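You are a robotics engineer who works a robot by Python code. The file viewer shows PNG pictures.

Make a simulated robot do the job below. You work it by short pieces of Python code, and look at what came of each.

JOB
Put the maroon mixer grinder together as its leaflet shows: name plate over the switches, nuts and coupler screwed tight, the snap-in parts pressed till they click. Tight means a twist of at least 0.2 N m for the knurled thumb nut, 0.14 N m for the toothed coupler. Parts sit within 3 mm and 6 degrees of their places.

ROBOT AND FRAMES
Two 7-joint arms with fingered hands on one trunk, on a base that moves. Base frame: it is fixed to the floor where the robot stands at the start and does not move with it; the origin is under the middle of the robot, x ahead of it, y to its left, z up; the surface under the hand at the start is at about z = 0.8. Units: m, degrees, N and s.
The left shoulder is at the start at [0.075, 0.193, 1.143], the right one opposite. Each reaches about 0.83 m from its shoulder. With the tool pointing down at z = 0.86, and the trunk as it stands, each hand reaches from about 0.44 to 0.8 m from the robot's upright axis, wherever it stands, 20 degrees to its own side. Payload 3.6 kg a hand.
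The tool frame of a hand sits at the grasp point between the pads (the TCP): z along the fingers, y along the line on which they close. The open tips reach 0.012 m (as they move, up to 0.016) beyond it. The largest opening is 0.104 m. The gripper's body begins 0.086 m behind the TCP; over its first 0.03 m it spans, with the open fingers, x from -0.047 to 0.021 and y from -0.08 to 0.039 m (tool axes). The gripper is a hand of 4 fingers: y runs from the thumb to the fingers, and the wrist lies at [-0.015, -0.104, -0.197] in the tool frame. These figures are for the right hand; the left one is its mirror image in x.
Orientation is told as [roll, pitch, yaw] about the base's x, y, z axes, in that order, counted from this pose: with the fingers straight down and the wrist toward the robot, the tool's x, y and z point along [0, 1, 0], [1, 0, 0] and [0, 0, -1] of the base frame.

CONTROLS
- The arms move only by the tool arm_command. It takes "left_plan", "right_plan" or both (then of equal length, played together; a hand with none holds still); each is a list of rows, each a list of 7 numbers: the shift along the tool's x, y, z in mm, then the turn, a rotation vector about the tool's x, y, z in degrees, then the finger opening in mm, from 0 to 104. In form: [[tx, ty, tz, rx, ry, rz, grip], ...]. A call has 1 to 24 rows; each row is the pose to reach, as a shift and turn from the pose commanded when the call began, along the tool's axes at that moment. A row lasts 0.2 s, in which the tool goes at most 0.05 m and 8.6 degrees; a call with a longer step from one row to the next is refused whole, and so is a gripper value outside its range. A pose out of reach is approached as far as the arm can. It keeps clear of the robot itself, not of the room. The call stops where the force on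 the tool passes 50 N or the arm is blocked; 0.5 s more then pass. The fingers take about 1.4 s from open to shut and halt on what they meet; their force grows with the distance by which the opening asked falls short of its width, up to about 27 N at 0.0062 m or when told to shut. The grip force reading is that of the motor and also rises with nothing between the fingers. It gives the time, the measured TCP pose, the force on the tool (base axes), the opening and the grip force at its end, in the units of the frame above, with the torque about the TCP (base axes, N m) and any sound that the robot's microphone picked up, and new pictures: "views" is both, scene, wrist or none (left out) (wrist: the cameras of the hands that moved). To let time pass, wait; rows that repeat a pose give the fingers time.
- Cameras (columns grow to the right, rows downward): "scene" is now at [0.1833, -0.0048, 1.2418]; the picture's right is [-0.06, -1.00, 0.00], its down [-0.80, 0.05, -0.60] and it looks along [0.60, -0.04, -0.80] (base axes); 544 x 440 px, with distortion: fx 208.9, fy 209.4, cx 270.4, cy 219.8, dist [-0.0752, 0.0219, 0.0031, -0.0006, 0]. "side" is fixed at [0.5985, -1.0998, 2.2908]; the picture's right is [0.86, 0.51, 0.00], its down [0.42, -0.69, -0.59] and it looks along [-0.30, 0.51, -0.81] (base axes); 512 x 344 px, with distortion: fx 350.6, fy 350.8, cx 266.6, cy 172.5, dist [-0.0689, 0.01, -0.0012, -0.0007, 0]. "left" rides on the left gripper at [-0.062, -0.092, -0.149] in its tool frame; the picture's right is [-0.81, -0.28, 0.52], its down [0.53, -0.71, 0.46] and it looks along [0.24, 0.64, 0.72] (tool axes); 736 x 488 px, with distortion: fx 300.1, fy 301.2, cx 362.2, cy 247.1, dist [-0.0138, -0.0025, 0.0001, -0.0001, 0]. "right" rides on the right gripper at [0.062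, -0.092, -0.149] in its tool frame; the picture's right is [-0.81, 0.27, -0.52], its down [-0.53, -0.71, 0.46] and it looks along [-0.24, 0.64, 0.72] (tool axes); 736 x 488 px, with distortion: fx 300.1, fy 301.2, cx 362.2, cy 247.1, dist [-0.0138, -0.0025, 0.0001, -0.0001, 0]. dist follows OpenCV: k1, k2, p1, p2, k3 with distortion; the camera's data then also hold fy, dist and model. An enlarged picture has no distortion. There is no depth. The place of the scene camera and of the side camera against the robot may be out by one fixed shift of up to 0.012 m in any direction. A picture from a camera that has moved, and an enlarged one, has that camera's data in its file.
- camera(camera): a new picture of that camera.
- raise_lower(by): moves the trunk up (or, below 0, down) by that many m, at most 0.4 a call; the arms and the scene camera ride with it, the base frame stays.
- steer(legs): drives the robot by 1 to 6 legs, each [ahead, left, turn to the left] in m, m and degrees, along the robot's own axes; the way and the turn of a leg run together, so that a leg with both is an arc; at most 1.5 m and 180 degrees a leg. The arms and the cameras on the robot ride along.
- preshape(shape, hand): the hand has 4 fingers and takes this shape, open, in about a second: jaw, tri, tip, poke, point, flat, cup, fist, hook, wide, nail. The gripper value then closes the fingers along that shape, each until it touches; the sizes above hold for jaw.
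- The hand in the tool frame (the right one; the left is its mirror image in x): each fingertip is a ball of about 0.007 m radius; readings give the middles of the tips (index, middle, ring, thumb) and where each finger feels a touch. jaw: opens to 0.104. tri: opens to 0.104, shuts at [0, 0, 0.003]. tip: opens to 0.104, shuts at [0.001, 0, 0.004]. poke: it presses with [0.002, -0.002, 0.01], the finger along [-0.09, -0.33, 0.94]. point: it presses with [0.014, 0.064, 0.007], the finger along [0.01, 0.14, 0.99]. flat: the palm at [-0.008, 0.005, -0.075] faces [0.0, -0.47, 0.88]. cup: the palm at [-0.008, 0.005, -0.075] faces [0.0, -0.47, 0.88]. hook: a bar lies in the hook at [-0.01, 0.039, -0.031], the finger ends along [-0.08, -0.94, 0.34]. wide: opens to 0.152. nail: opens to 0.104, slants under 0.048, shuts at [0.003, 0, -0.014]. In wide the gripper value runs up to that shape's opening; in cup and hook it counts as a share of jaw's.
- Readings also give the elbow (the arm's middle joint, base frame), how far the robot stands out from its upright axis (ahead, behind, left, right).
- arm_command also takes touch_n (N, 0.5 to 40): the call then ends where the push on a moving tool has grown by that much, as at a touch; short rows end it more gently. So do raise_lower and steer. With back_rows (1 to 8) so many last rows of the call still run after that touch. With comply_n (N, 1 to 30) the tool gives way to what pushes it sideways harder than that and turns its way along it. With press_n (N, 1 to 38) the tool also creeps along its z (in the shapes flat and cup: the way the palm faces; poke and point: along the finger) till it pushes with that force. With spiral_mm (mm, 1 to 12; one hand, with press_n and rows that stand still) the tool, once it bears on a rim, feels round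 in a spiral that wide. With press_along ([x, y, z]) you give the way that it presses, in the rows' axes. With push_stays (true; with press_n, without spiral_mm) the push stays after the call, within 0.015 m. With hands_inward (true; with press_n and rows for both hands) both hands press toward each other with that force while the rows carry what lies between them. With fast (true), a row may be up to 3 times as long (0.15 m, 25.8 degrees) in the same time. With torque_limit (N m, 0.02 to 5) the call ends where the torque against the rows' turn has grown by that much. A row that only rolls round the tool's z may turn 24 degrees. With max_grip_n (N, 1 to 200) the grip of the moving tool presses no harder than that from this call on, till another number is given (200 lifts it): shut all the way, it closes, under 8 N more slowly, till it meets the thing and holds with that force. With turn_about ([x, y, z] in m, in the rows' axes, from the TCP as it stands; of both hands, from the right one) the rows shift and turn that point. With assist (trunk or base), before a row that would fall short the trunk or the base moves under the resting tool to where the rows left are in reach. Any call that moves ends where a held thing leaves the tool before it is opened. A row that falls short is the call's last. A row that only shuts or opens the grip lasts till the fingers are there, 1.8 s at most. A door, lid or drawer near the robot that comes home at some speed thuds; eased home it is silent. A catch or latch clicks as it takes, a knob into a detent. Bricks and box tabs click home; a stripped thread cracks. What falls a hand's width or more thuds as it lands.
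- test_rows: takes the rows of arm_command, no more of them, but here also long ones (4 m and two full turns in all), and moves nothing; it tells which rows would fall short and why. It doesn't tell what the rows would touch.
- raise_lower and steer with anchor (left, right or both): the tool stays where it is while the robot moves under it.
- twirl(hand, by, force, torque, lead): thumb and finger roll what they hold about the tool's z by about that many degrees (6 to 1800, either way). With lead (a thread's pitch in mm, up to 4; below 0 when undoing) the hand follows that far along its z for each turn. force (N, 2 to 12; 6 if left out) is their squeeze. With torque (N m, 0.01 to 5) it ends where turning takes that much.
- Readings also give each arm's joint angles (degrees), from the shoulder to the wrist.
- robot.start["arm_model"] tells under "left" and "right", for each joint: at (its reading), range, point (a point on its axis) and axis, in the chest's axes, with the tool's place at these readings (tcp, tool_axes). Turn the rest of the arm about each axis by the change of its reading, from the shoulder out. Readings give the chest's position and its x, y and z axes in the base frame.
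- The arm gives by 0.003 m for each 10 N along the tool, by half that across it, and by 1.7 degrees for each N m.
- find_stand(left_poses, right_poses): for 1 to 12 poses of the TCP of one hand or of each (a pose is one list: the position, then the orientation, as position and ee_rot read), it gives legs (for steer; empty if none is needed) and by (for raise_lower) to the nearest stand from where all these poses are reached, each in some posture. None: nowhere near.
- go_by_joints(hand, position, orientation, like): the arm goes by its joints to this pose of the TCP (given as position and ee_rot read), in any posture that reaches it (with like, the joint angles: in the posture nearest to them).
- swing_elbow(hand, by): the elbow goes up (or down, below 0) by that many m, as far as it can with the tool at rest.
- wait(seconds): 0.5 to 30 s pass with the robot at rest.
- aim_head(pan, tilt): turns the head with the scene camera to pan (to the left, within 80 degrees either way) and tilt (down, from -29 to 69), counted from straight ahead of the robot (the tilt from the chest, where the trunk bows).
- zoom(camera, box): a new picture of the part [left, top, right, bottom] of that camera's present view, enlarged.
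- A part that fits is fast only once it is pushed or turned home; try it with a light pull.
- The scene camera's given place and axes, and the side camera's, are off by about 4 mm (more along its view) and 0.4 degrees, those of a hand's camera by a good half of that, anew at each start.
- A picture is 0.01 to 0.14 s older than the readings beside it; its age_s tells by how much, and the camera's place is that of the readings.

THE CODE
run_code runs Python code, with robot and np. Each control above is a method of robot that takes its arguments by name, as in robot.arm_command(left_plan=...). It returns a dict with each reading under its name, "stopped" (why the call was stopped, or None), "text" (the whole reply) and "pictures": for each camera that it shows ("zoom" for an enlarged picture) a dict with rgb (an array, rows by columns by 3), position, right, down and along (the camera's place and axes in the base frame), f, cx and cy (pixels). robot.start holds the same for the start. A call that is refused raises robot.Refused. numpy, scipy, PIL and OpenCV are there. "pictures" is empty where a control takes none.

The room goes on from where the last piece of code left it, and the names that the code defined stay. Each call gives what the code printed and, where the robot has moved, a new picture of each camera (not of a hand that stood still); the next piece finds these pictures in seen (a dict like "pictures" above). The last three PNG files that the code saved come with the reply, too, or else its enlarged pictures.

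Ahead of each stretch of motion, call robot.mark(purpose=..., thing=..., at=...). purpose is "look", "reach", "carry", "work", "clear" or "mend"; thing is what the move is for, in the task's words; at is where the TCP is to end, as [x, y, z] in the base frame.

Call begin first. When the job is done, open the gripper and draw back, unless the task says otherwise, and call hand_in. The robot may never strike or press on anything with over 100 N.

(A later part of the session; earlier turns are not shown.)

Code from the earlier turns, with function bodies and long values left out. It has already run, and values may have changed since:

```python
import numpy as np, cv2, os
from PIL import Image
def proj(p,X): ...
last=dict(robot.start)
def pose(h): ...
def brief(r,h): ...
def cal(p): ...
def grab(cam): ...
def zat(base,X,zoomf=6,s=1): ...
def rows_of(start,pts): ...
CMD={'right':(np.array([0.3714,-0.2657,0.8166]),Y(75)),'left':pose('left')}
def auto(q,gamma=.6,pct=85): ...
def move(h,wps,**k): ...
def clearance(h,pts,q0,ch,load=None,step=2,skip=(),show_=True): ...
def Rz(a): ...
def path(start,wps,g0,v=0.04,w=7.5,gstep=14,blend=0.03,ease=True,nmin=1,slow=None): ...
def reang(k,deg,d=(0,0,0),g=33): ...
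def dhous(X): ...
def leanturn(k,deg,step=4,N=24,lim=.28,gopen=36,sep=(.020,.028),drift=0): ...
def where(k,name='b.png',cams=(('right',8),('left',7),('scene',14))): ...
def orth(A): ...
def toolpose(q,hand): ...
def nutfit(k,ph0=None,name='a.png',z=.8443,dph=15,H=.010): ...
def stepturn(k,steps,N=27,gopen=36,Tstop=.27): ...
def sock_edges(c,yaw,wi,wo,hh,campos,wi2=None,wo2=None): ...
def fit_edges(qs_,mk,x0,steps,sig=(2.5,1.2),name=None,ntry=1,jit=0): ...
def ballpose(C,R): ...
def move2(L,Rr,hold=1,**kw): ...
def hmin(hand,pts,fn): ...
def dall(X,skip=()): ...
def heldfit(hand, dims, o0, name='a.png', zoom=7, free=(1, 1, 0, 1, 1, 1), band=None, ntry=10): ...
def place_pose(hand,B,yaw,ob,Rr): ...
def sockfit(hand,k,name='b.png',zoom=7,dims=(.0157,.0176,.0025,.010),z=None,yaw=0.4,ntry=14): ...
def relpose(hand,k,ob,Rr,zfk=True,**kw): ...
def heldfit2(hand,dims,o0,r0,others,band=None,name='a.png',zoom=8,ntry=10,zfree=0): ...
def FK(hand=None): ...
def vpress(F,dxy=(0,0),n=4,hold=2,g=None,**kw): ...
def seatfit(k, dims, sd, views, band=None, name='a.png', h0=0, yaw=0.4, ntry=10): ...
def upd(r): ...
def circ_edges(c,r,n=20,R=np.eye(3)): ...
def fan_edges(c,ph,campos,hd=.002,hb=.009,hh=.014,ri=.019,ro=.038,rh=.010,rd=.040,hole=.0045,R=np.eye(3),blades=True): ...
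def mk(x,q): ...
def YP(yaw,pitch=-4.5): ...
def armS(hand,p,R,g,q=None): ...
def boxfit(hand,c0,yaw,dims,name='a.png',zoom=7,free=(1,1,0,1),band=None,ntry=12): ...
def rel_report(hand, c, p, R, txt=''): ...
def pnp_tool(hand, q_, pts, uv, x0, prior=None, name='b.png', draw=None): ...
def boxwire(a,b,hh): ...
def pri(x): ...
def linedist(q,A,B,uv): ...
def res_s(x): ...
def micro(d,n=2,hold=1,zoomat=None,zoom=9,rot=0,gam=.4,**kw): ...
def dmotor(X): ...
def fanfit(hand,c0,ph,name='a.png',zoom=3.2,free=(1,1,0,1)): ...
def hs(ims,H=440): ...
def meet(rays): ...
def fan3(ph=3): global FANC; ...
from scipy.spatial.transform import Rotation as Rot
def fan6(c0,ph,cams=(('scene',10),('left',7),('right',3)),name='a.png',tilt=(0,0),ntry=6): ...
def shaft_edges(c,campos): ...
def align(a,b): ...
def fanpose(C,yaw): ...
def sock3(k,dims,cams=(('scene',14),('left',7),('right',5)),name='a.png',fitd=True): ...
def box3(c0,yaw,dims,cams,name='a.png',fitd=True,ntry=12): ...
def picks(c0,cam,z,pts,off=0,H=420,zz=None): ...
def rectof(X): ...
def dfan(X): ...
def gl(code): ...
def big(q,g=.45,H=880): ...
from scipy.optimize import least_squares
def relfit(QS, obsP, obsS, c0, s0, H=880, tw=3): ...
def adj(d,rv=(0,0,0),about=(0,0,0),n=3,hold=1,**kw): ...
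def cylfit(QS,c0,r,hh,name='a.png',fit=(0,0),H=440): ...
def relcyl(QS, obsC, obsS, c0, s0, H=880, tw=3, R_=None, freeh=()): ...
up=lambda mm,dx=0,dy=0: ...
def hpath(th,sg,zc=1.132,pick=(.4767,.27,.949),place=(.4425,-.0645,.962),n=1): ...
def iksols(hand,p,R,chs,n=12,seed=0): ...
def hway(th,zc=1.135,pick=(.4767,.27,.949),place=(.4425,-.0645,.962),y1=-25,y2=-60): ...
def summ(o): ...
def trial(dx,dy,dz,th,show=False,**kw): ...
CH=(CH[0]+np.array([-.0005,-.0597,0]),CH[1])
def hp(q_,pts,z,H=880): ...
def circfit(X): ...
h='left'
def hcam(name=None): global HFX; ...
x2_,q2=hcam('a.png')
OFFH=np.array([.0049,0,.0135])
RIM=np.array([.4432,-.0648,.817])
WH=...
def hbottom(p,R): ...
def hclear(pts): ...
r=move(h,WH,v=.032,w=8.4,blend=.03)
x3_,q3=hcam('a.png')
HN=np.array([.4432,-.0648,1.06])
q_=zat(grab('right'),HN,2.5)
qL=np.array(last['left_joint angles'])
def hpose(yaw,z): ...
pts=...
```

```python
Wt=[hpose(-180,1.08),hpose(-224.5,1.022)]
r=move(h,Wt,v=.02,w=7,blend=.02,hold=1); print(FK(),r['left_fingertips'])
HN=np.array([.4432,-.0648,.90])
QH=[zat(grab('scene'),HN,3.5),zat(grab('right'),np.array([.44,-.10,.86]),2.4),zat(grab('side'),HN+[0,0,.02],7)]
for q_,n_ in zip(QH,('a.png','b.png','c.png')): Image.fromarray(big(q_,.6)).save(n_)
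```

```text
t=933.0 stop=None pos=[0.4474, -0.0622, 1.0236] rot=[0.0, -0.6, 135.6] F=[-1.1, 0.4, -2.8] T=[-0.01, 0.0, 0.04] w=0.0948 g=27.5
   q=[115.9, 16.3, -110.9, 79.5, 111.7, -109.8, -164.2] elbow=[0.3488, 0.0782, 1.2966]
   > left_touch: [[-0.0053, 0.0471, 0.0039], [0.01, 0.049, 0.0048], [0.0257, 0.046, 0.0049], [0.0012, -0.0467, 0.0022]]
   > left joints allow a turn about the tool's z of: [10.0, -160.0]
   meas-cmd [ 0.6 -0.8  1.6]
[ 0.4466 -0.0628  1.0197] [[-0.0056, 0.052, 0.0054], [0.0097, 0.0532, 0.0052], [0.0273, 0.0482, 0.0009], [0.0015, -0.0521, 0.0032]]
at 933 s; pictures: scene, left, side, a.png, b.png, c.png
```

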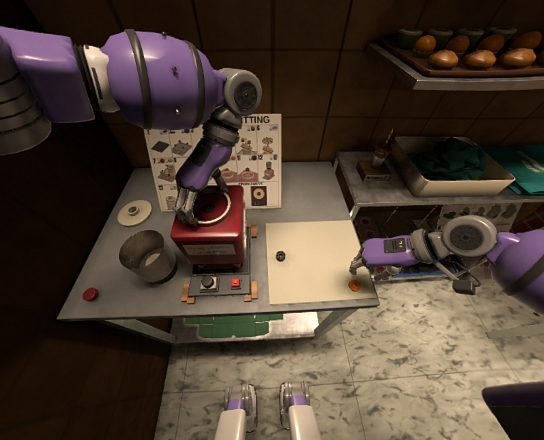

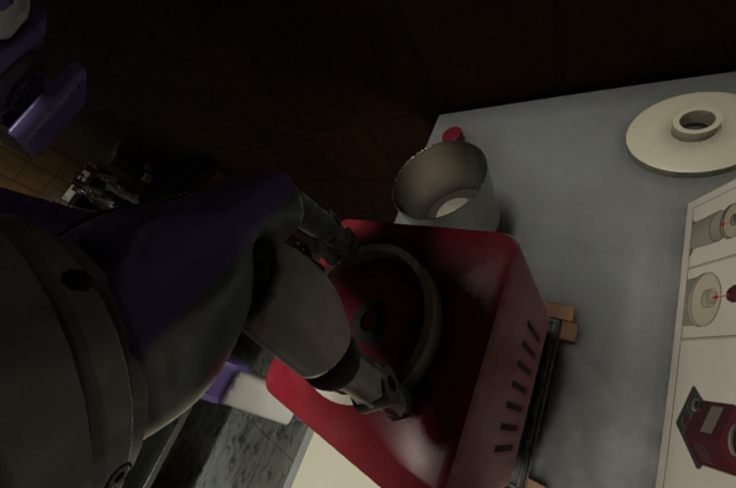

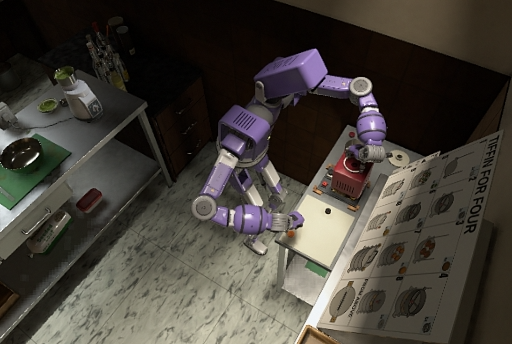

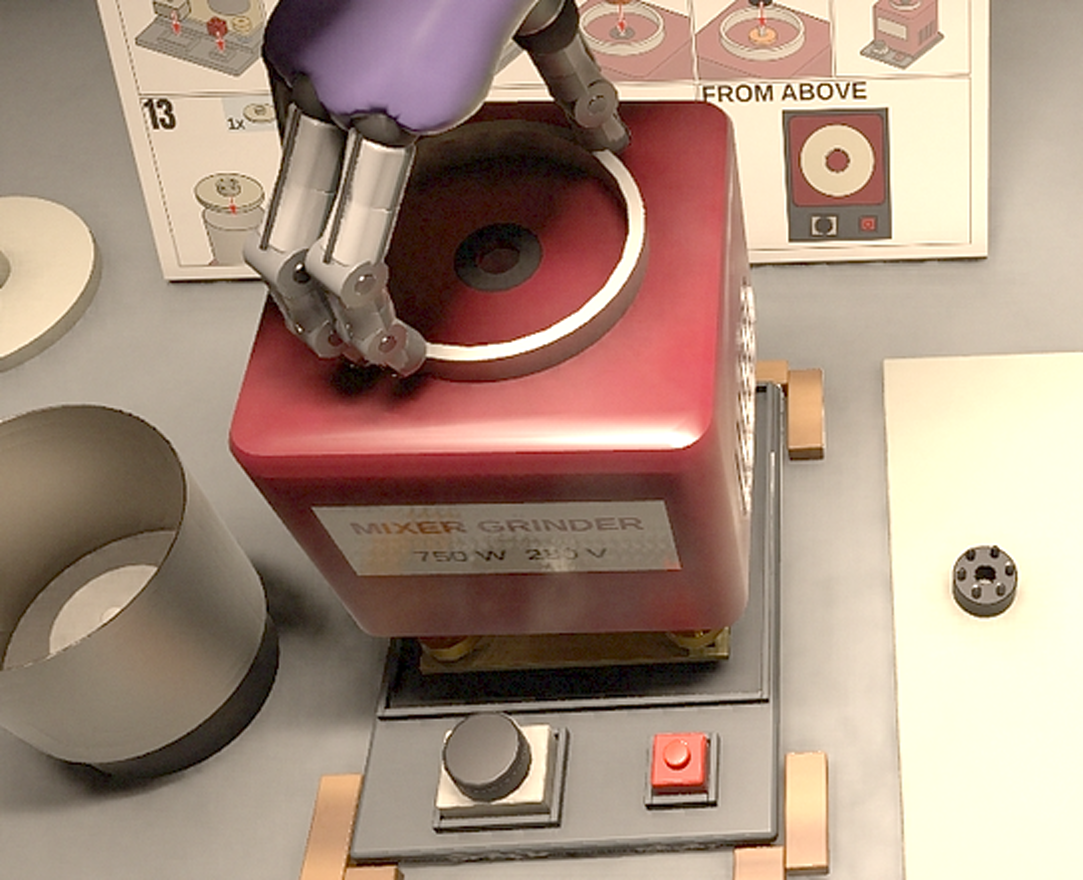

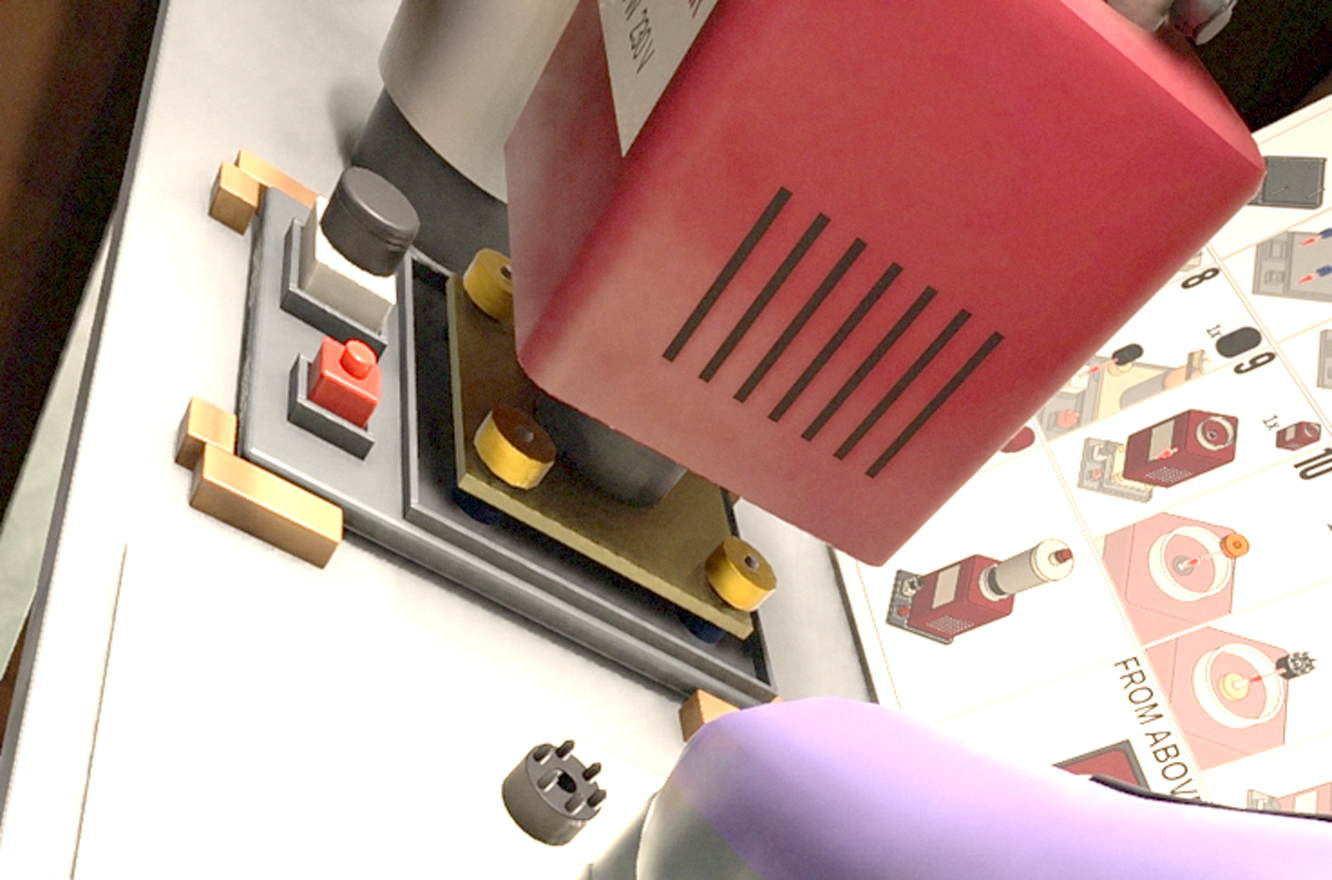

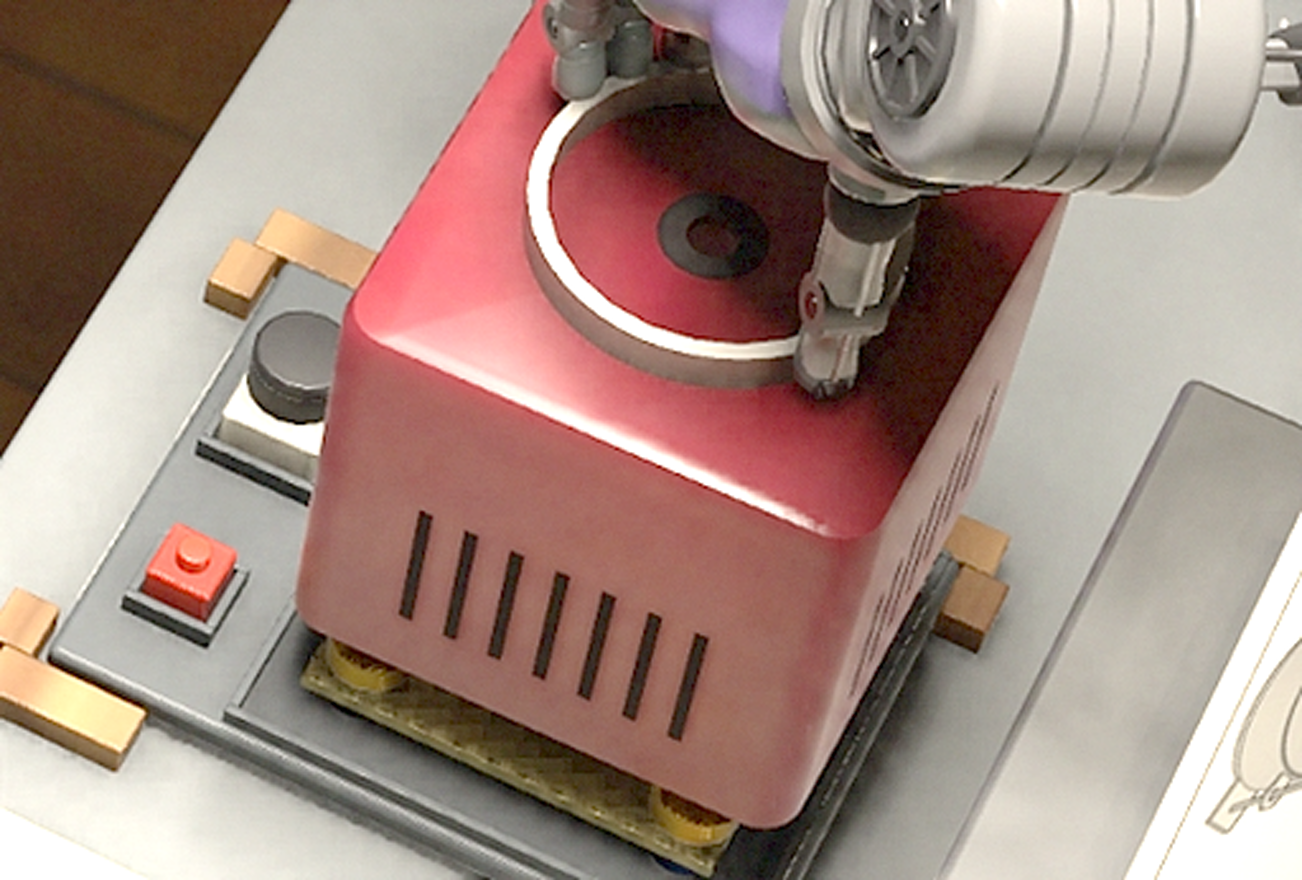

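```python
def relbox(QS,obsL,obsP,obsS,c0,s0,H=880,tw=.02,wc=None):
    qs=[cal(q) for q in QS]; nq=len(qs); wc=wc or [1]*nq
    def res(x):
        Rr=Rot.from_rotvec(np.radians(x[3:6])).as_matrix(); c=c0+x[:3]/1000; out=[]; sc=np.array([1+x[-2]/73,1+x[-2]/73,1+x[-1]/133])
        for i,q in enumerate(qs):
            s=H/q['rgb'].shape[0]; o=x[7+2*i:9+2*i]; mmpx=np.linalg.norm(c-q['position'])/q['f']/s*1000; w=wc[i]
            pr=lambda X: ((proj(q,X)[0]+.5)*s-.5)*mmpx+o
            for A,B_,pxs in obsL[i]:
                a=pr(c+Rr@(np.array(A)*sc)/1000); b=pr(c+Rr@(np.array(B_)*sc)/1000); t=(b-a)/np.linalg.norm(b-a)
                for px in pxs: v=np.array(px)*mmpx-a; out.append(w*(t[0]*v[1]-t[1]*v[0]))
            for X,px in obsP[i]: out+=list(w*(pr(c+Rr@(np.array(X)*sc)/1000)-np.array(px)*mmpx))
            for X,px in obsS[i]: out+=list(w*(pr(s0+Rz(x[6])@np.array(X)/1000)-np.array(px)*mmpx))
            out+=list(o*.03)
        return out+list(x[3:5]*tw)+[x[6]*.3,x[-2]*.3,x[-1]*.2]
    s=least_squares(res,np.zeros(9+2*nq)); x=s.x
    print('part bottom - seat (mm)',np.round((c0-s0)*1000+x[:3],2),'rot',np.round(x[3:6],2),'seat yaw',round(x[6],2),'cam off, da, dH',np.round(x[7:],1),'rms',round(np.sqrt(np.mean(s.fun**2)),2))
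    return (c0-s0)*1000+x[:3],x[3:6]-[0,0,x[6]]
A_=73; HH=133.2; O_=78.5
FB=((-A_,-A_,0),(-A_,A_,0)); FT=((-A_,-A_,HH),(-A_,A_,HH)); BT=((A_,-A_,HH),(A_,A_,HH)); LT=((-A_,A_,HH),(A_,A_,HH)); RTp=((-A_,-A_,HH),(A_,-A_,HH)); RB=((-A_,-A_,0),(A_,-A_,0)); BB=((A_,-A_,0),(A_,A_,0)); LB=((-A_,A_,0),(A_,A_,0))
oL=[[(*FB,[(400,638),(700,631)]),(*FT,[(260,456),(680,447)]),(*BT,[(500,101),(695,100)]),(*LT,[(235,420),(265,310)]),(*RTp,[(712,415),(728,130)])],
    [(*RB,[(560,398),(850,553)]),(*FB,[(505,170),(516,330)])],
    [(*RTp,[(390,352),(810,534)]),(*RB,[(335,640),(740,823)]),(*FT,[(365,280),(520,30)]),(*BT,[(890,505),(1050,215)])]]
oP=[[((0,0,HH),(497,257))],[],[((0,0,HH),(713,235))]]
oS=[[((-O_,O_,0),(378,713)),((-O_,-O_,0),(769,699)),((O_,-O_,0),(781,382))],[((-O_,-O_,0),(411,514)),((O_,-O_,0),(777,697)),((-O_,O_,0),(407,247))],[((-O_,-O_,0),(226,708)),((O_,O_,0),(957,556))]]
RIMT=np.array([.4432,-.0648,.8212])
d_,r_=relbox(QH,oL,oP,oS,RIMT+[0,0,.055],RIMT,wc=[1,1,.6])
print('top centre offset',d_+Rot.from_rotvec(np.radians(r_)).apply([0,0,133.2]))
```

```text
part bottom - seat (mm) [ 1.65 -1.46 53.5 ] rot [ 0.94 -2.18 -0.47] seat yaw -0.21 cam off, da, dH [ 0.9 -0.8  1.  -0.8  2.1  0.8 -1.   2.1] rms 0.72
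top centre offset [ -3.4201  -3.6423 186.5902]
at 933 s; pictures: none, as the robot has not moved
```

```python
def drawH(QS,d,rv,names=('a.png','b.png','c.png'),a=73,HH=133.2,offs=None):
    for i,(q_,n_) in enumerate(zip(QS,names)):
        q=cal(q_); im=big(q_,.6); s=880/q['rgb'].shape[0]; Rr=Rot.from_rotvec(np.radians(rv)).as_matrix(); c=RIMT+np.array(d)/1000; t=np.linspace(-63,63,22)
        Pn=[[u,sg*a,z] for u in t for sg in(-1,1) for z in(0,HH)]+[[sg*a,u,z] for u in t for sg in(-1,1) for z in(0,HH)]+[[7*np.cos(k),7*np.sin(k),HH] for k in np.arange(0,6.28,.5)]+[[49*np.cos(k),49*np.sin(k),HH+13.3] for k in np.arange(0,6.28,.15)]
        mmpx=np.linalg.norm(c-q['position'])/q['f']/s*1000; o=np.array(offs[2*i:2*i+2])/mmpx if offs is not None else 0
        for u,v in (proj(q,c+np.array(Pn)@Rr.T/1000)+.5)*s-.5+o: cv2.circle(im,(int(round(u)),int(round(v))),1,(0,255,0),-1)
        Pn=[[u,sg*78.5,0] for u in np.linspace(-78.5,78.5,26) for sg in(-1,1)]+[[sg*78.5,u,0] for u in np.linspace(-78.5,78.5,26) for sg in(-1,1)]
        for u,v in (proj(q,RIMT+np.array(Pn)/1000)+.5)*s-.5+o: cv2.circle(im,(int(round(u)),int(round(v))),1,(0,255,255),-1)
        Image.fromarray(im).save(n_)
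drawH(QH,d_,r_+[0,0,-.21],offs=[.9,-.8,1,-.8,2.1,.8])
```

```text
at 933 s; pictures: a.png, b.png, c.png
```

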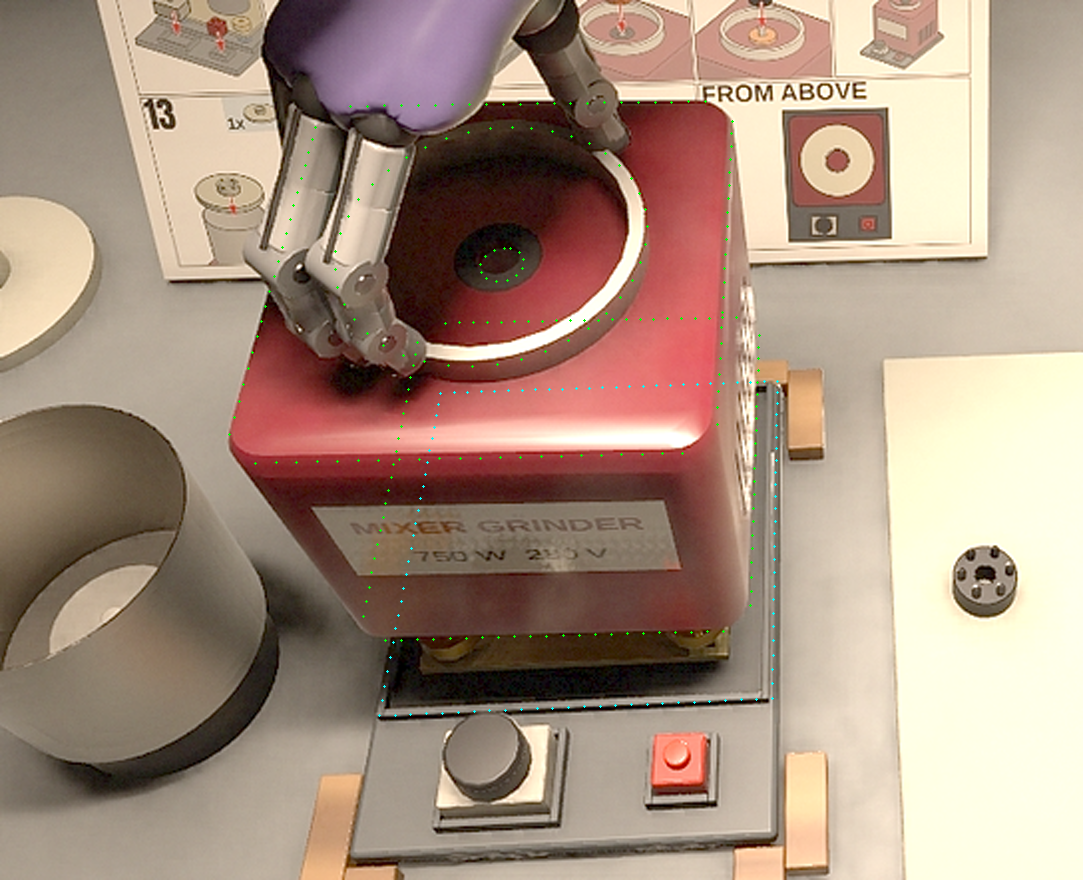

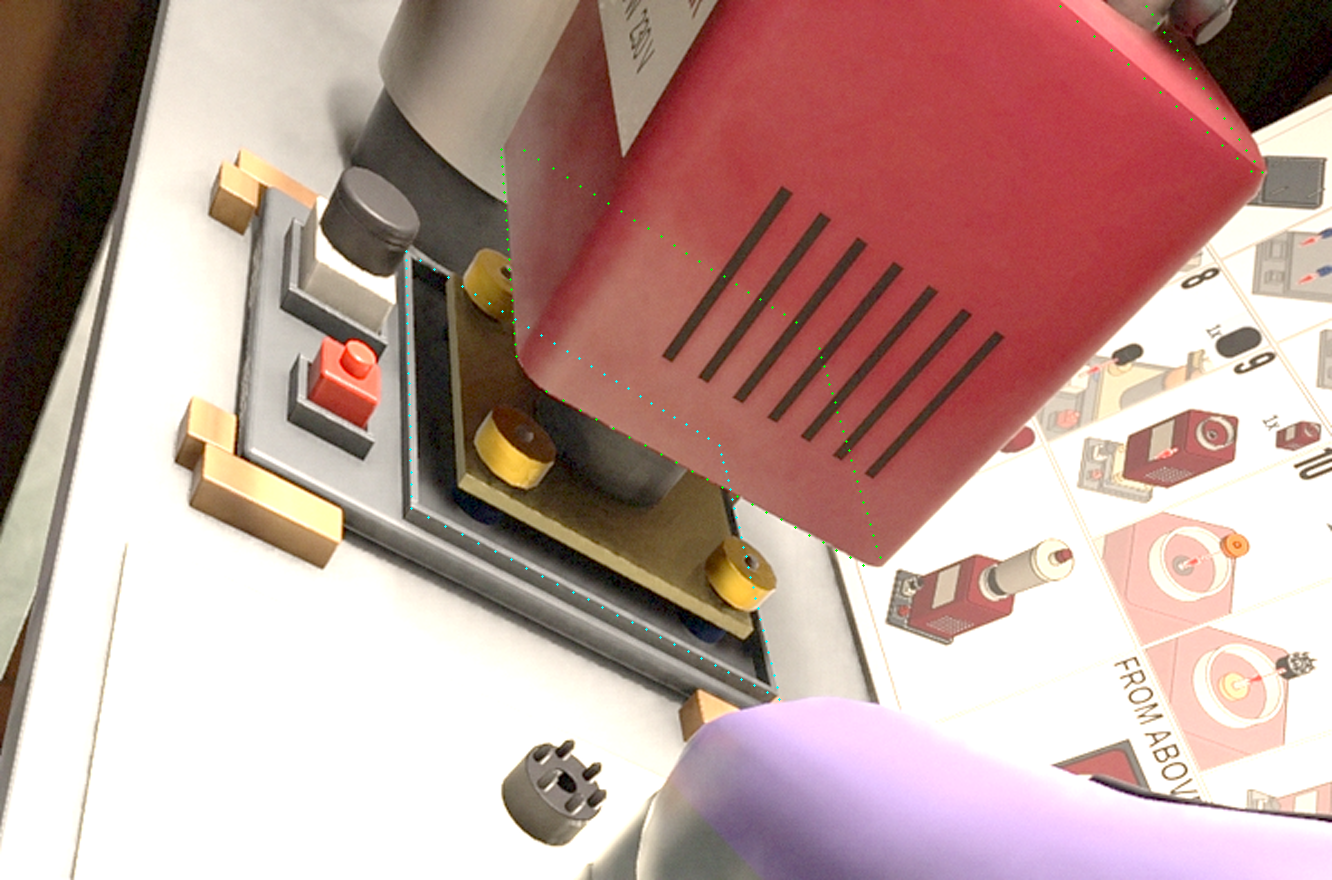

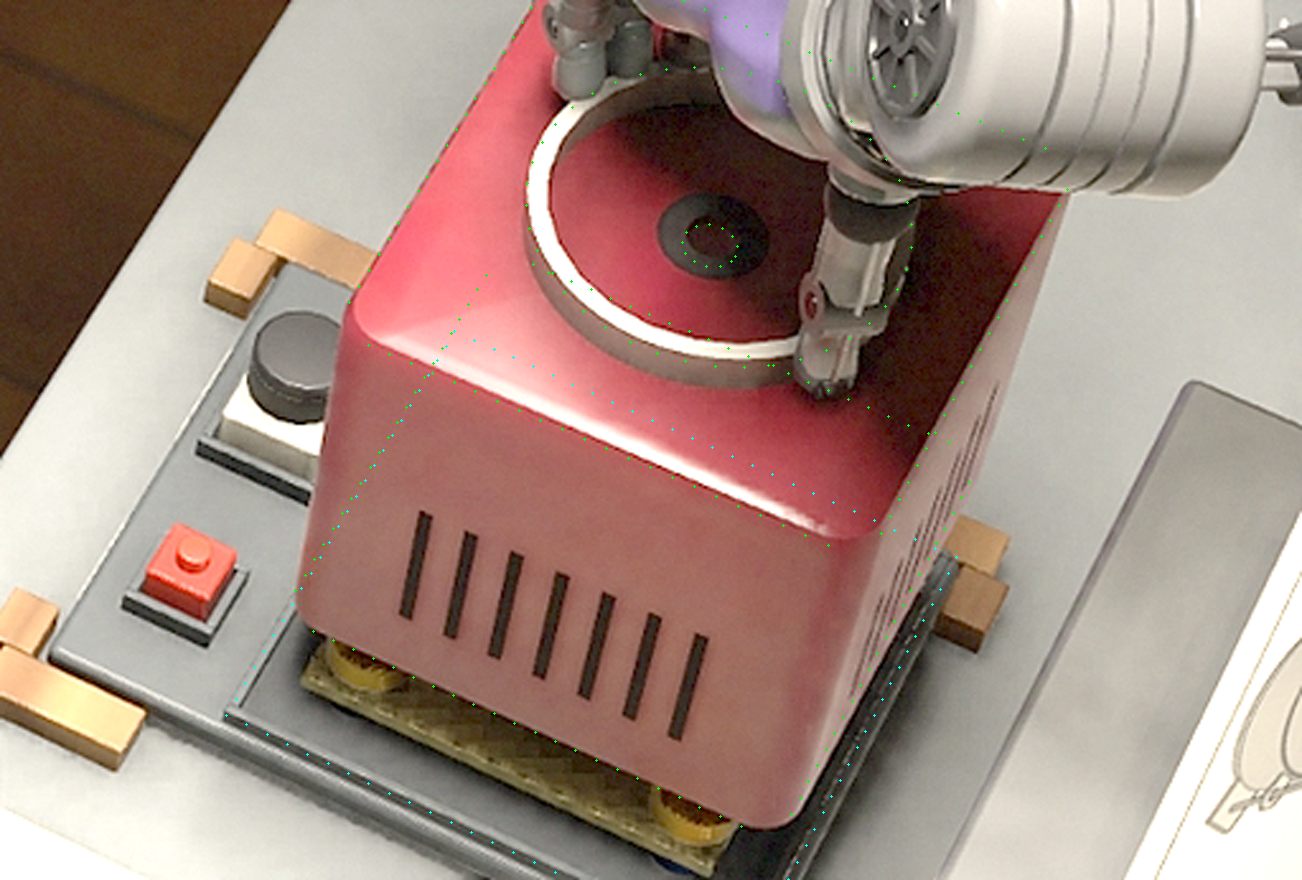

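```python
HP0=dict(ab=73,at=72,He=132,Hh=134.5,vx=35,v1=30,v2=70,pw=52,p1=62,p2=106)
def hfeat(k,p):
    ab,at,He=p['ab'],p['at'],p['He']; aw=lambda z:ab+(at-ab)*z/He*0+.2
    F=dict(FB=((-ab,-ab,0),(-ab,ab,0)),FT=((-at,-at,He),(-at,at,He)),BT=((at,-at,He),(at,at,He)),LT=((-at,at,He),(at,at,He)),RT=((-at,-at,He),(at,-at,He)),RB=((-ab,-ab,0),(ab,-ab,0)),BB=((ab,-ab,0),(ab,ab,0)),LB=((-ab,ab,0),(ab,ab,0)),
       hole=(0,0,p['Hh']),v_nt=(-p['vx'],-ab-.2,p['v2']),v_nb=(-p['vx'],-ab-.2,p['v1']),v_ft=(p['vx'],-ab-.2,p['v2']),v_fb=(p['vx'],-ab-.2,p['v1']),
       p_lt=(-ab-.2,p['pw'],p['p2']),p_rt=(-ab-.2,-p['pw'],p['p2']),p_lb=(-ab-.2,p['pw'],p['p1']),p_rb=(-ab-.2,-p['pw'],p['p1']))
    return np.array(F[k],float)
def hfit(QS,obs,obsS,z0,P0,wp=.05,wc=None,H=880):
    qs=[cal(q) for q in QS]; nq=len(qs); wc=wc or [1]*nq; ks=list(P0); c0=RIMT+[0,0,z0/1000]
    def res(x):
        Rr=Rot.from_rotvec(np.radians(x[3:6])).as_matrix(); c=c0+x[:3]/1000; out=[]; p={k:P0[k]+v for k,v in zip(ks,x[7+2*nq:])}
        for i,q in enumerate(qs):
            s=H/q['rgb'].shape[0]; o=x[7+2*i:9+2*i]; mmpx=np.linalg.norm(c-q['position'])/q['f']/s*1000; w=wc[i]
            pr=lambda X: ((proj(q,X)[0]+.5)*s-.5)*mmpx+o
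            for k,px in obs[i].items():
                F=hfeat(k,p)
                if F.ndim==2:
                    a=pr(c+Rr@F[0]/1000); b=pr(c+Rr@F[1]/1000); t=(b-a)/np.linalg.norm(b-a)
                    for u in px: v=np.array(u)*mmpx-a; out.append(w*(t[0]*v[1]-t[1]*v[0]))
                else: out+=list(w*(pr(c+Rr@F/1000)-np.array(px)*mmpx))
            for X,px in obsS[i]: out+=list(w*(pr(RIMT+Rz(x[6])@np.array(X)/1000)-np.array(px)*mmpx))
            out+=list(o*.03)
        return out+[x[6]*.3]+list(x[7+2*nq:]*wp)
    s=least_squares(res,np.zeros(7+2*nq+len(ks))); x=s.x; d=(c0-RIMT)*1000+x[:3]; rv=x[3:6]-[0,0,x[6]]; p={k:round(P0[k]+v,1) for k,v in zip(ks,x[7+2*nq:])}
    print('bottom - rim',np.round(d,2),'rot',np.round(rv,2),'top',np.round(d+Rot.from_rotvec(np.radians(rv)).apply([0,0,134]),1),'seat yaw',round(x[6],2),'off',np.round(x[7:7+2*nq],1),'rms',round(np.sqrt(np.mean(s.fun**2)),2)); print(p)
    return d,rv,p
obs=[dict(FB=[(400,638),(700,631)],FT=[(260,456),(680,447)],BT=[(500,101),(695,100)],LT=[(235,420),(265,310)],RT=[(712,415),(728,130)],hole=(497,257),p_lt=(312,507),p_rt=(665,501),p_rb=(680,570),p_lb=(358,575)),
     dict(RB=[(560,398),(850,553)],FB=[(505,170),(516,330)],v_nt=(786,189),v_nb=(668,358),v_ft=(998,335),v_fb=(871,476),p_rb=(622,155)),
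     dict(RT=[(390,352),(810,534)],RB=[(335,640),(740,823)],FT=[(365,280),(520,30)],BT=[(890,505),(1050,215)],hole=(713,235),v_nt=(426,513),v_nb=(406,618),v_ft=(702,635),v_fb=(675,740))]
d_,r_,HP=hfit(QH,obs,oS,55,HP0,wp=.03,wc=[1,1,.6])
```

```text
bottom - rim [ 3.1  -0.17 54.98] rot [ 1.38 -2.53 -0.36] top [ -2.8  -3.4 188.8] seat yaw -0.23 off [ 0.9 -0.9  1.  -0.7  1.6  0.3] rms 0.51
{'ab': 74.4, 'at': 72.0, 'He': 132.5, 'Hh': 135.2, 'vx': 39.2, 'v1': 24.3, 'v2': 73.6, 'pw': 54.8, 'p1': 54.1, 'p2': 104.1}
at 933 s; pictures: none, as the robot has not moved
```

```python
p,R=pose(h); f0=FK(); about=R.T@(RIMT+d_/1000-(.5*FK()+.5*p))
print(about)
rv=R.T@(-r_); D=[(.35,-8),(.7,-18),(1,-28),(1,-38),(1,-46),(1,-50.5),(1,-50.5)]
rows=[[*(R.T@np.array([-d_[0]*s,-d_[1]*s,z])),*(rv*s),0] for s,z in D]
r=upd(robot.arm_command(left_plan=rows,turn_about=list(about))); CMD[h]=(.5*FK()+.5*pose(h)[0],pose(h)[1]); brief(r,h); print(np.round((FK()-f0)*1000,1))
HN=np.array([.4432,-.0648,.875])
QH=[zat(grab('scene'),HN,4.2),zat(grab('right'),np.array([.44,-.10,.84]),2.6),zat(grab('side'),HN+[0,0,.01],7)]
for q_,n_ in zip(QH,('a.png','b.png','c.png')): Image.fromarray(big(q_,.6)).save(n_)
```

```text
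[ 0.0022 -0.0028  0.1454]
t=934.8 stop=None pos=[0.4505, -0.0583, 0.9723] rot=[2.5, -1.7, 136.2] F=[0.3, 0.5, -3.2] T=[0.01, -0.04, 0.02] w=0.0949 g=27.1
   q=[110.4, 14.8, -113.3, 74.0, 109.6, -106.5, -168.3] elbow=[0.3506, 0.0716, 1.2655]
   > left_touch: [[-0.0046, 0.0468, 0.0043], [0.0101, 0.0495, 0.0051], [0.0258, 0.0454, 0.0045], [0.0004, -0.0468, 0.0019]]
   > left joints allow a turn about the tool's z of: [10.0, -160.0]
[  2.8   3.5 -50.8]
at 935 s; pictures: scene, left, side, a.png, b.png, c.png
```

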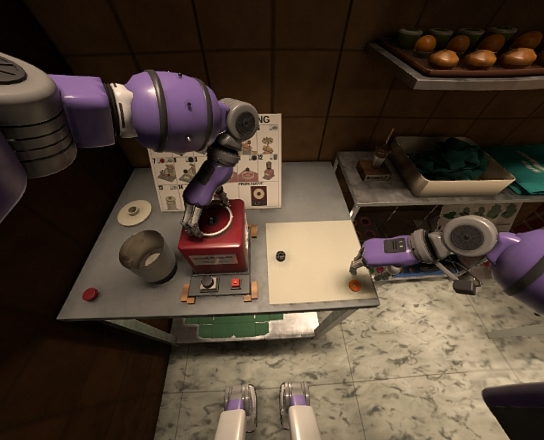

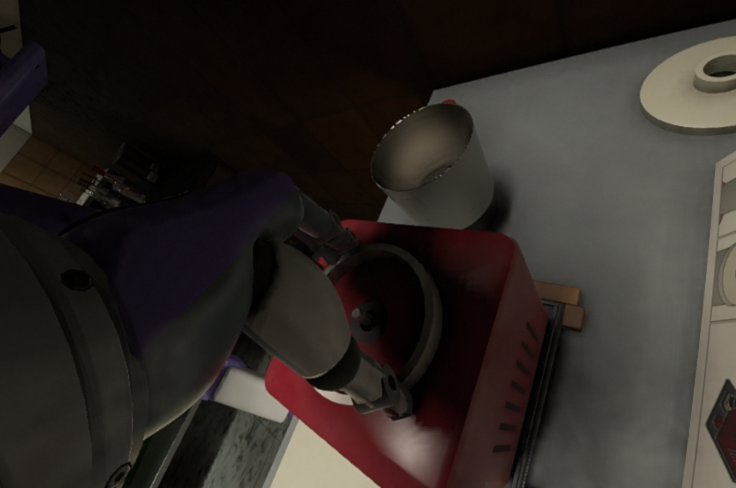

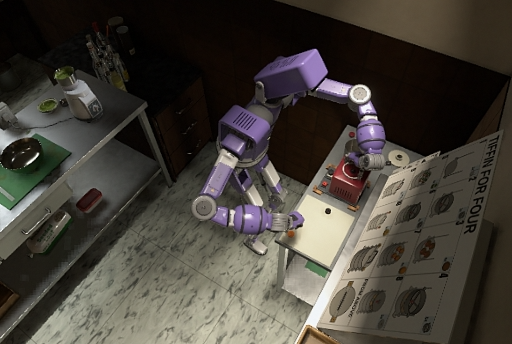

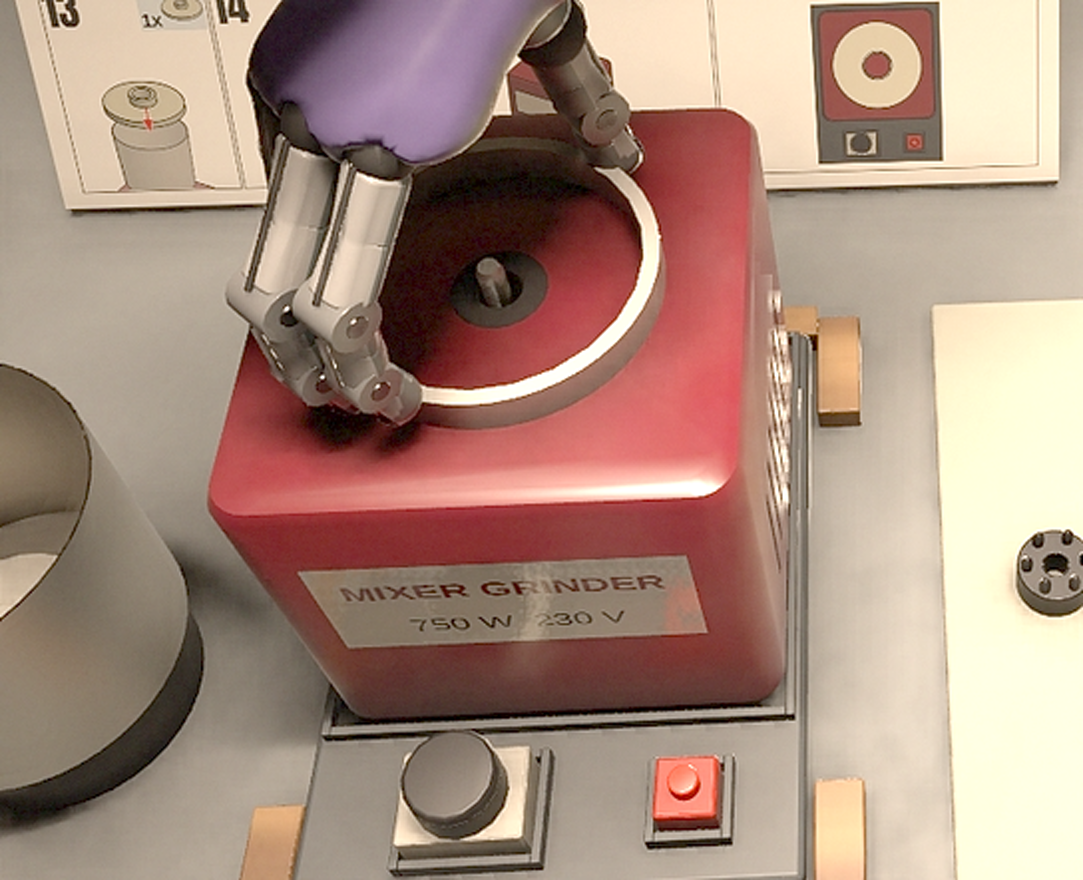

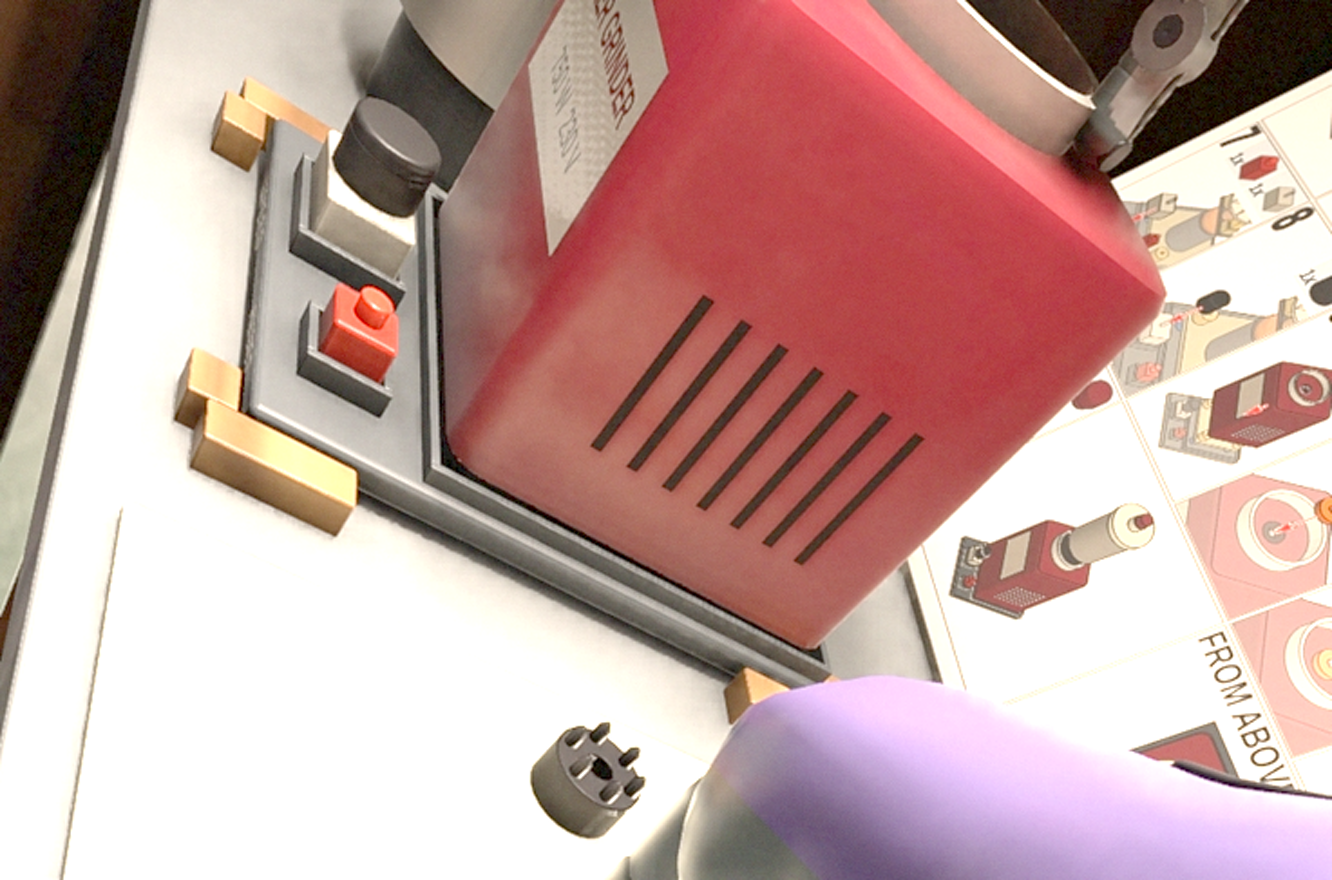

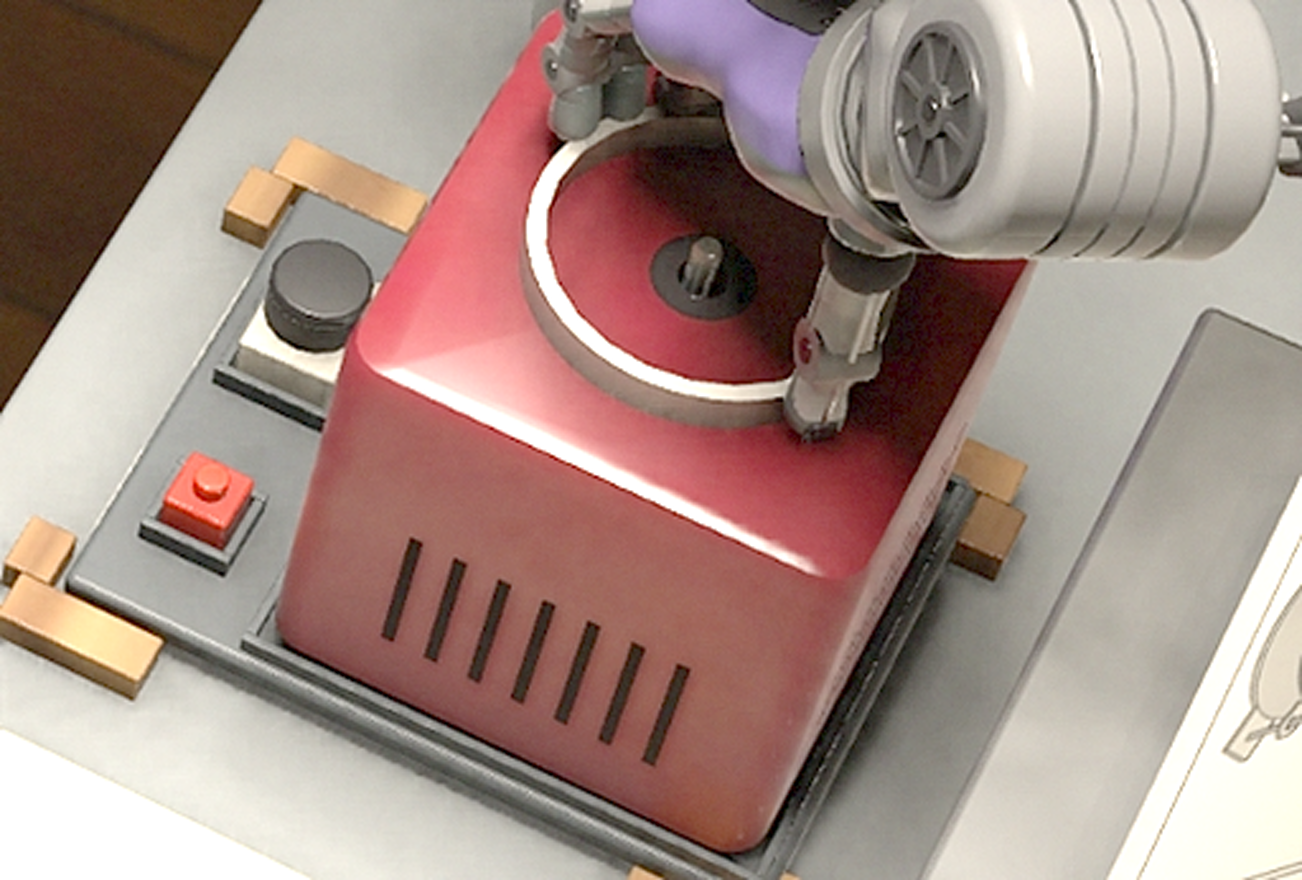

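```python
obs=[dict(FB=[(375,719),(740,703)],FT=[(240,516),(700,497)],BT=[(640,110),(720,109)],LT=[(213,480),(245,345)],RT=[(738,470),(750,140)],hole=(499,289),p_lt=(299,572),p_rt=(686,556),p_rb=(707,633),p_lb=(347,648)),
     dict(RB=[(480,478),(790,641)],FB=[(440,230),(446,430)],v_nt=(707,298),v_nb=(597,447),v_ft=(917,437),v_fb=(801,562),p_rb=(551,257),p_rt=(668,70),p_lb=(529,70)),
     dict(RT=[(390,380),(800,572)],RB=[(305,656),(715,849)],FT=[(365,310),(530,45)],BT=[(870,555),(1020,280)],hole=(703,277),v_nt=(415,541),v_nb=(388,638),v_ft=(683,667),v_fb=(650,764))]
oS=[[((-O_,O_,0),(323,738)),((-O_,-O_,0),(795,717)),((O_,-O_,0),(810,335))],[((-O_,-O_,0),(430,474)),((-O_,O_,0),(431,186))],[((-O_,-O_,0),(243,637)),((O_,O_,0),(975,485))]]
d_,r_,HP2=hfit(QH,obs,oS,4,HP,wp=.1,wc=[1,1,.6])
ims=[zat(grab('scene'),RIMT+np.array([-.075,.07,0]),16),zat(grab('scene'),RIMT+np.array([-.075,-.07,0]),16),zat(grab('right'),RIMT+np.array([-.075,-.07,0]),10),zat(grab('right'),RIMT+np.array([.07,-.075,0]),10),zat(grab('left'),RIMT+np.array([.075,.07,0]),8),zat(grab('left'),RIMT+np.array([.075,-.03,0]),8)]
Image.fromarray(hs([big(q_,.5) for q_ in ims[:3]],440)).save('a.png'); Image.fromarray(hs([big(q_,.45) for q_ in ims[3:] if q_ is not None],420)).save('b.png')
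```

```text
bottom - rim [-0.6 -0.6  2.2] rot [-0.19  0.04  0.29] top [ -0.5  -0.2 136.2] seat yaw -0.42 off [ 1.1 -0.3  0.9 -0.3  1.5  0.5] rms 0.51
{'ab': 73.8, 'at': 72.0, 'He': 134.0, 'Hh': 136.6, 'vx': 39.1, 'v1': 25.3, 'v2': 73.9, 'pw': 54.7, 'p1': 54.6, 'p2': 105.0}
at 935 s; pictures: a.png, b.png
```

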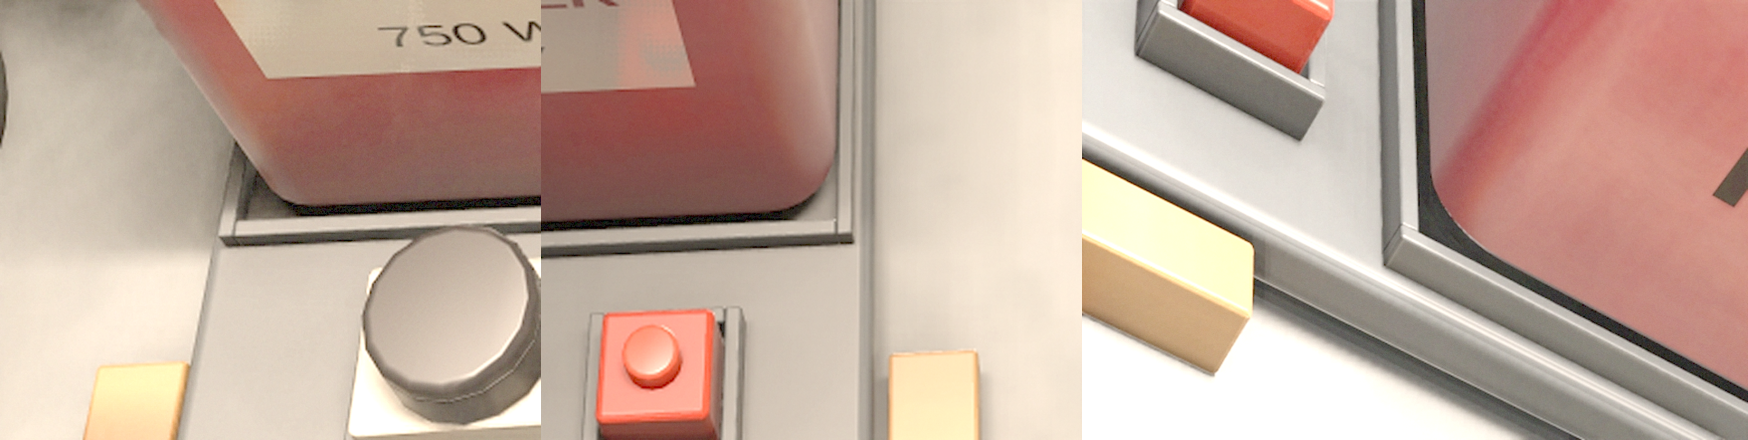

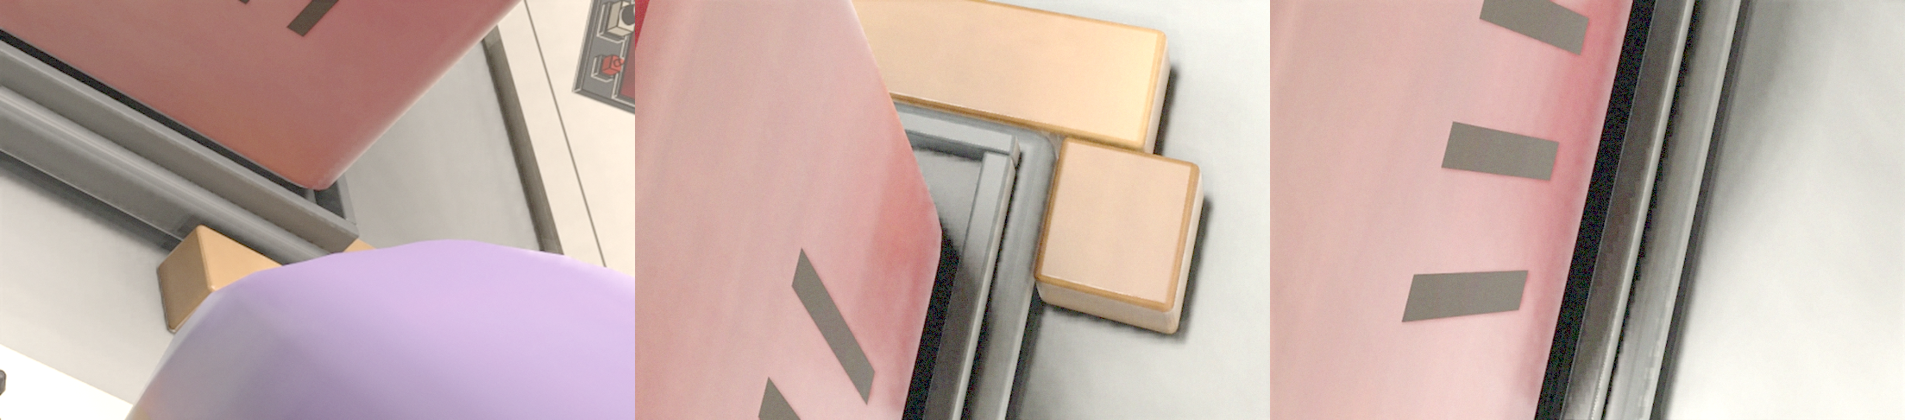

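```python
r=adj((.5,.4,-10),n=6,hold=1,touch_n=6)
print(r['left_touch'] if 'left_touch' in r else '')
ims=[zat(grab('scene'),RIMT+np.array([-.075,.07,0]),16),zat(grab('scene'),RIMT+np.array([-.075,-.07,0]),16),zat(grab('right'),RIMT+np.array([-.075,-.07,0]),10),zat(grab('right'),RIMT+np.array([.07,-.075,0]),10),zat(grab('left'),RIMT+np.array([.075,.07,0]),8),zat(grab('left'),RIMT+np.array([.075,-.03,0]),8)]
Image.fromarray(hs([big(q_,.5) for q_ in ims[:3]],440)).save('a.png'); Image.fromarray(hs([big(q_,.45) for q_ in ims[3:] if q_ is not None],420)).save('b.png')
```

```text
t 936.1 stop stopped in row 4 (left hand):  moved [ 2.  -1.5  1. ] fk [ 0.4513 -0.0608  0.9699] rot [2.7, -1.7, 135.9] F [5.7, -5.7, 4.2] w 0.0917 26.7
[None, [0.0077, 0.0576, 0.0106], None, [0.0012, -0.0381, 0.0047]]
at 936 s; pictures: scene, left, side, a.png, b.png
```

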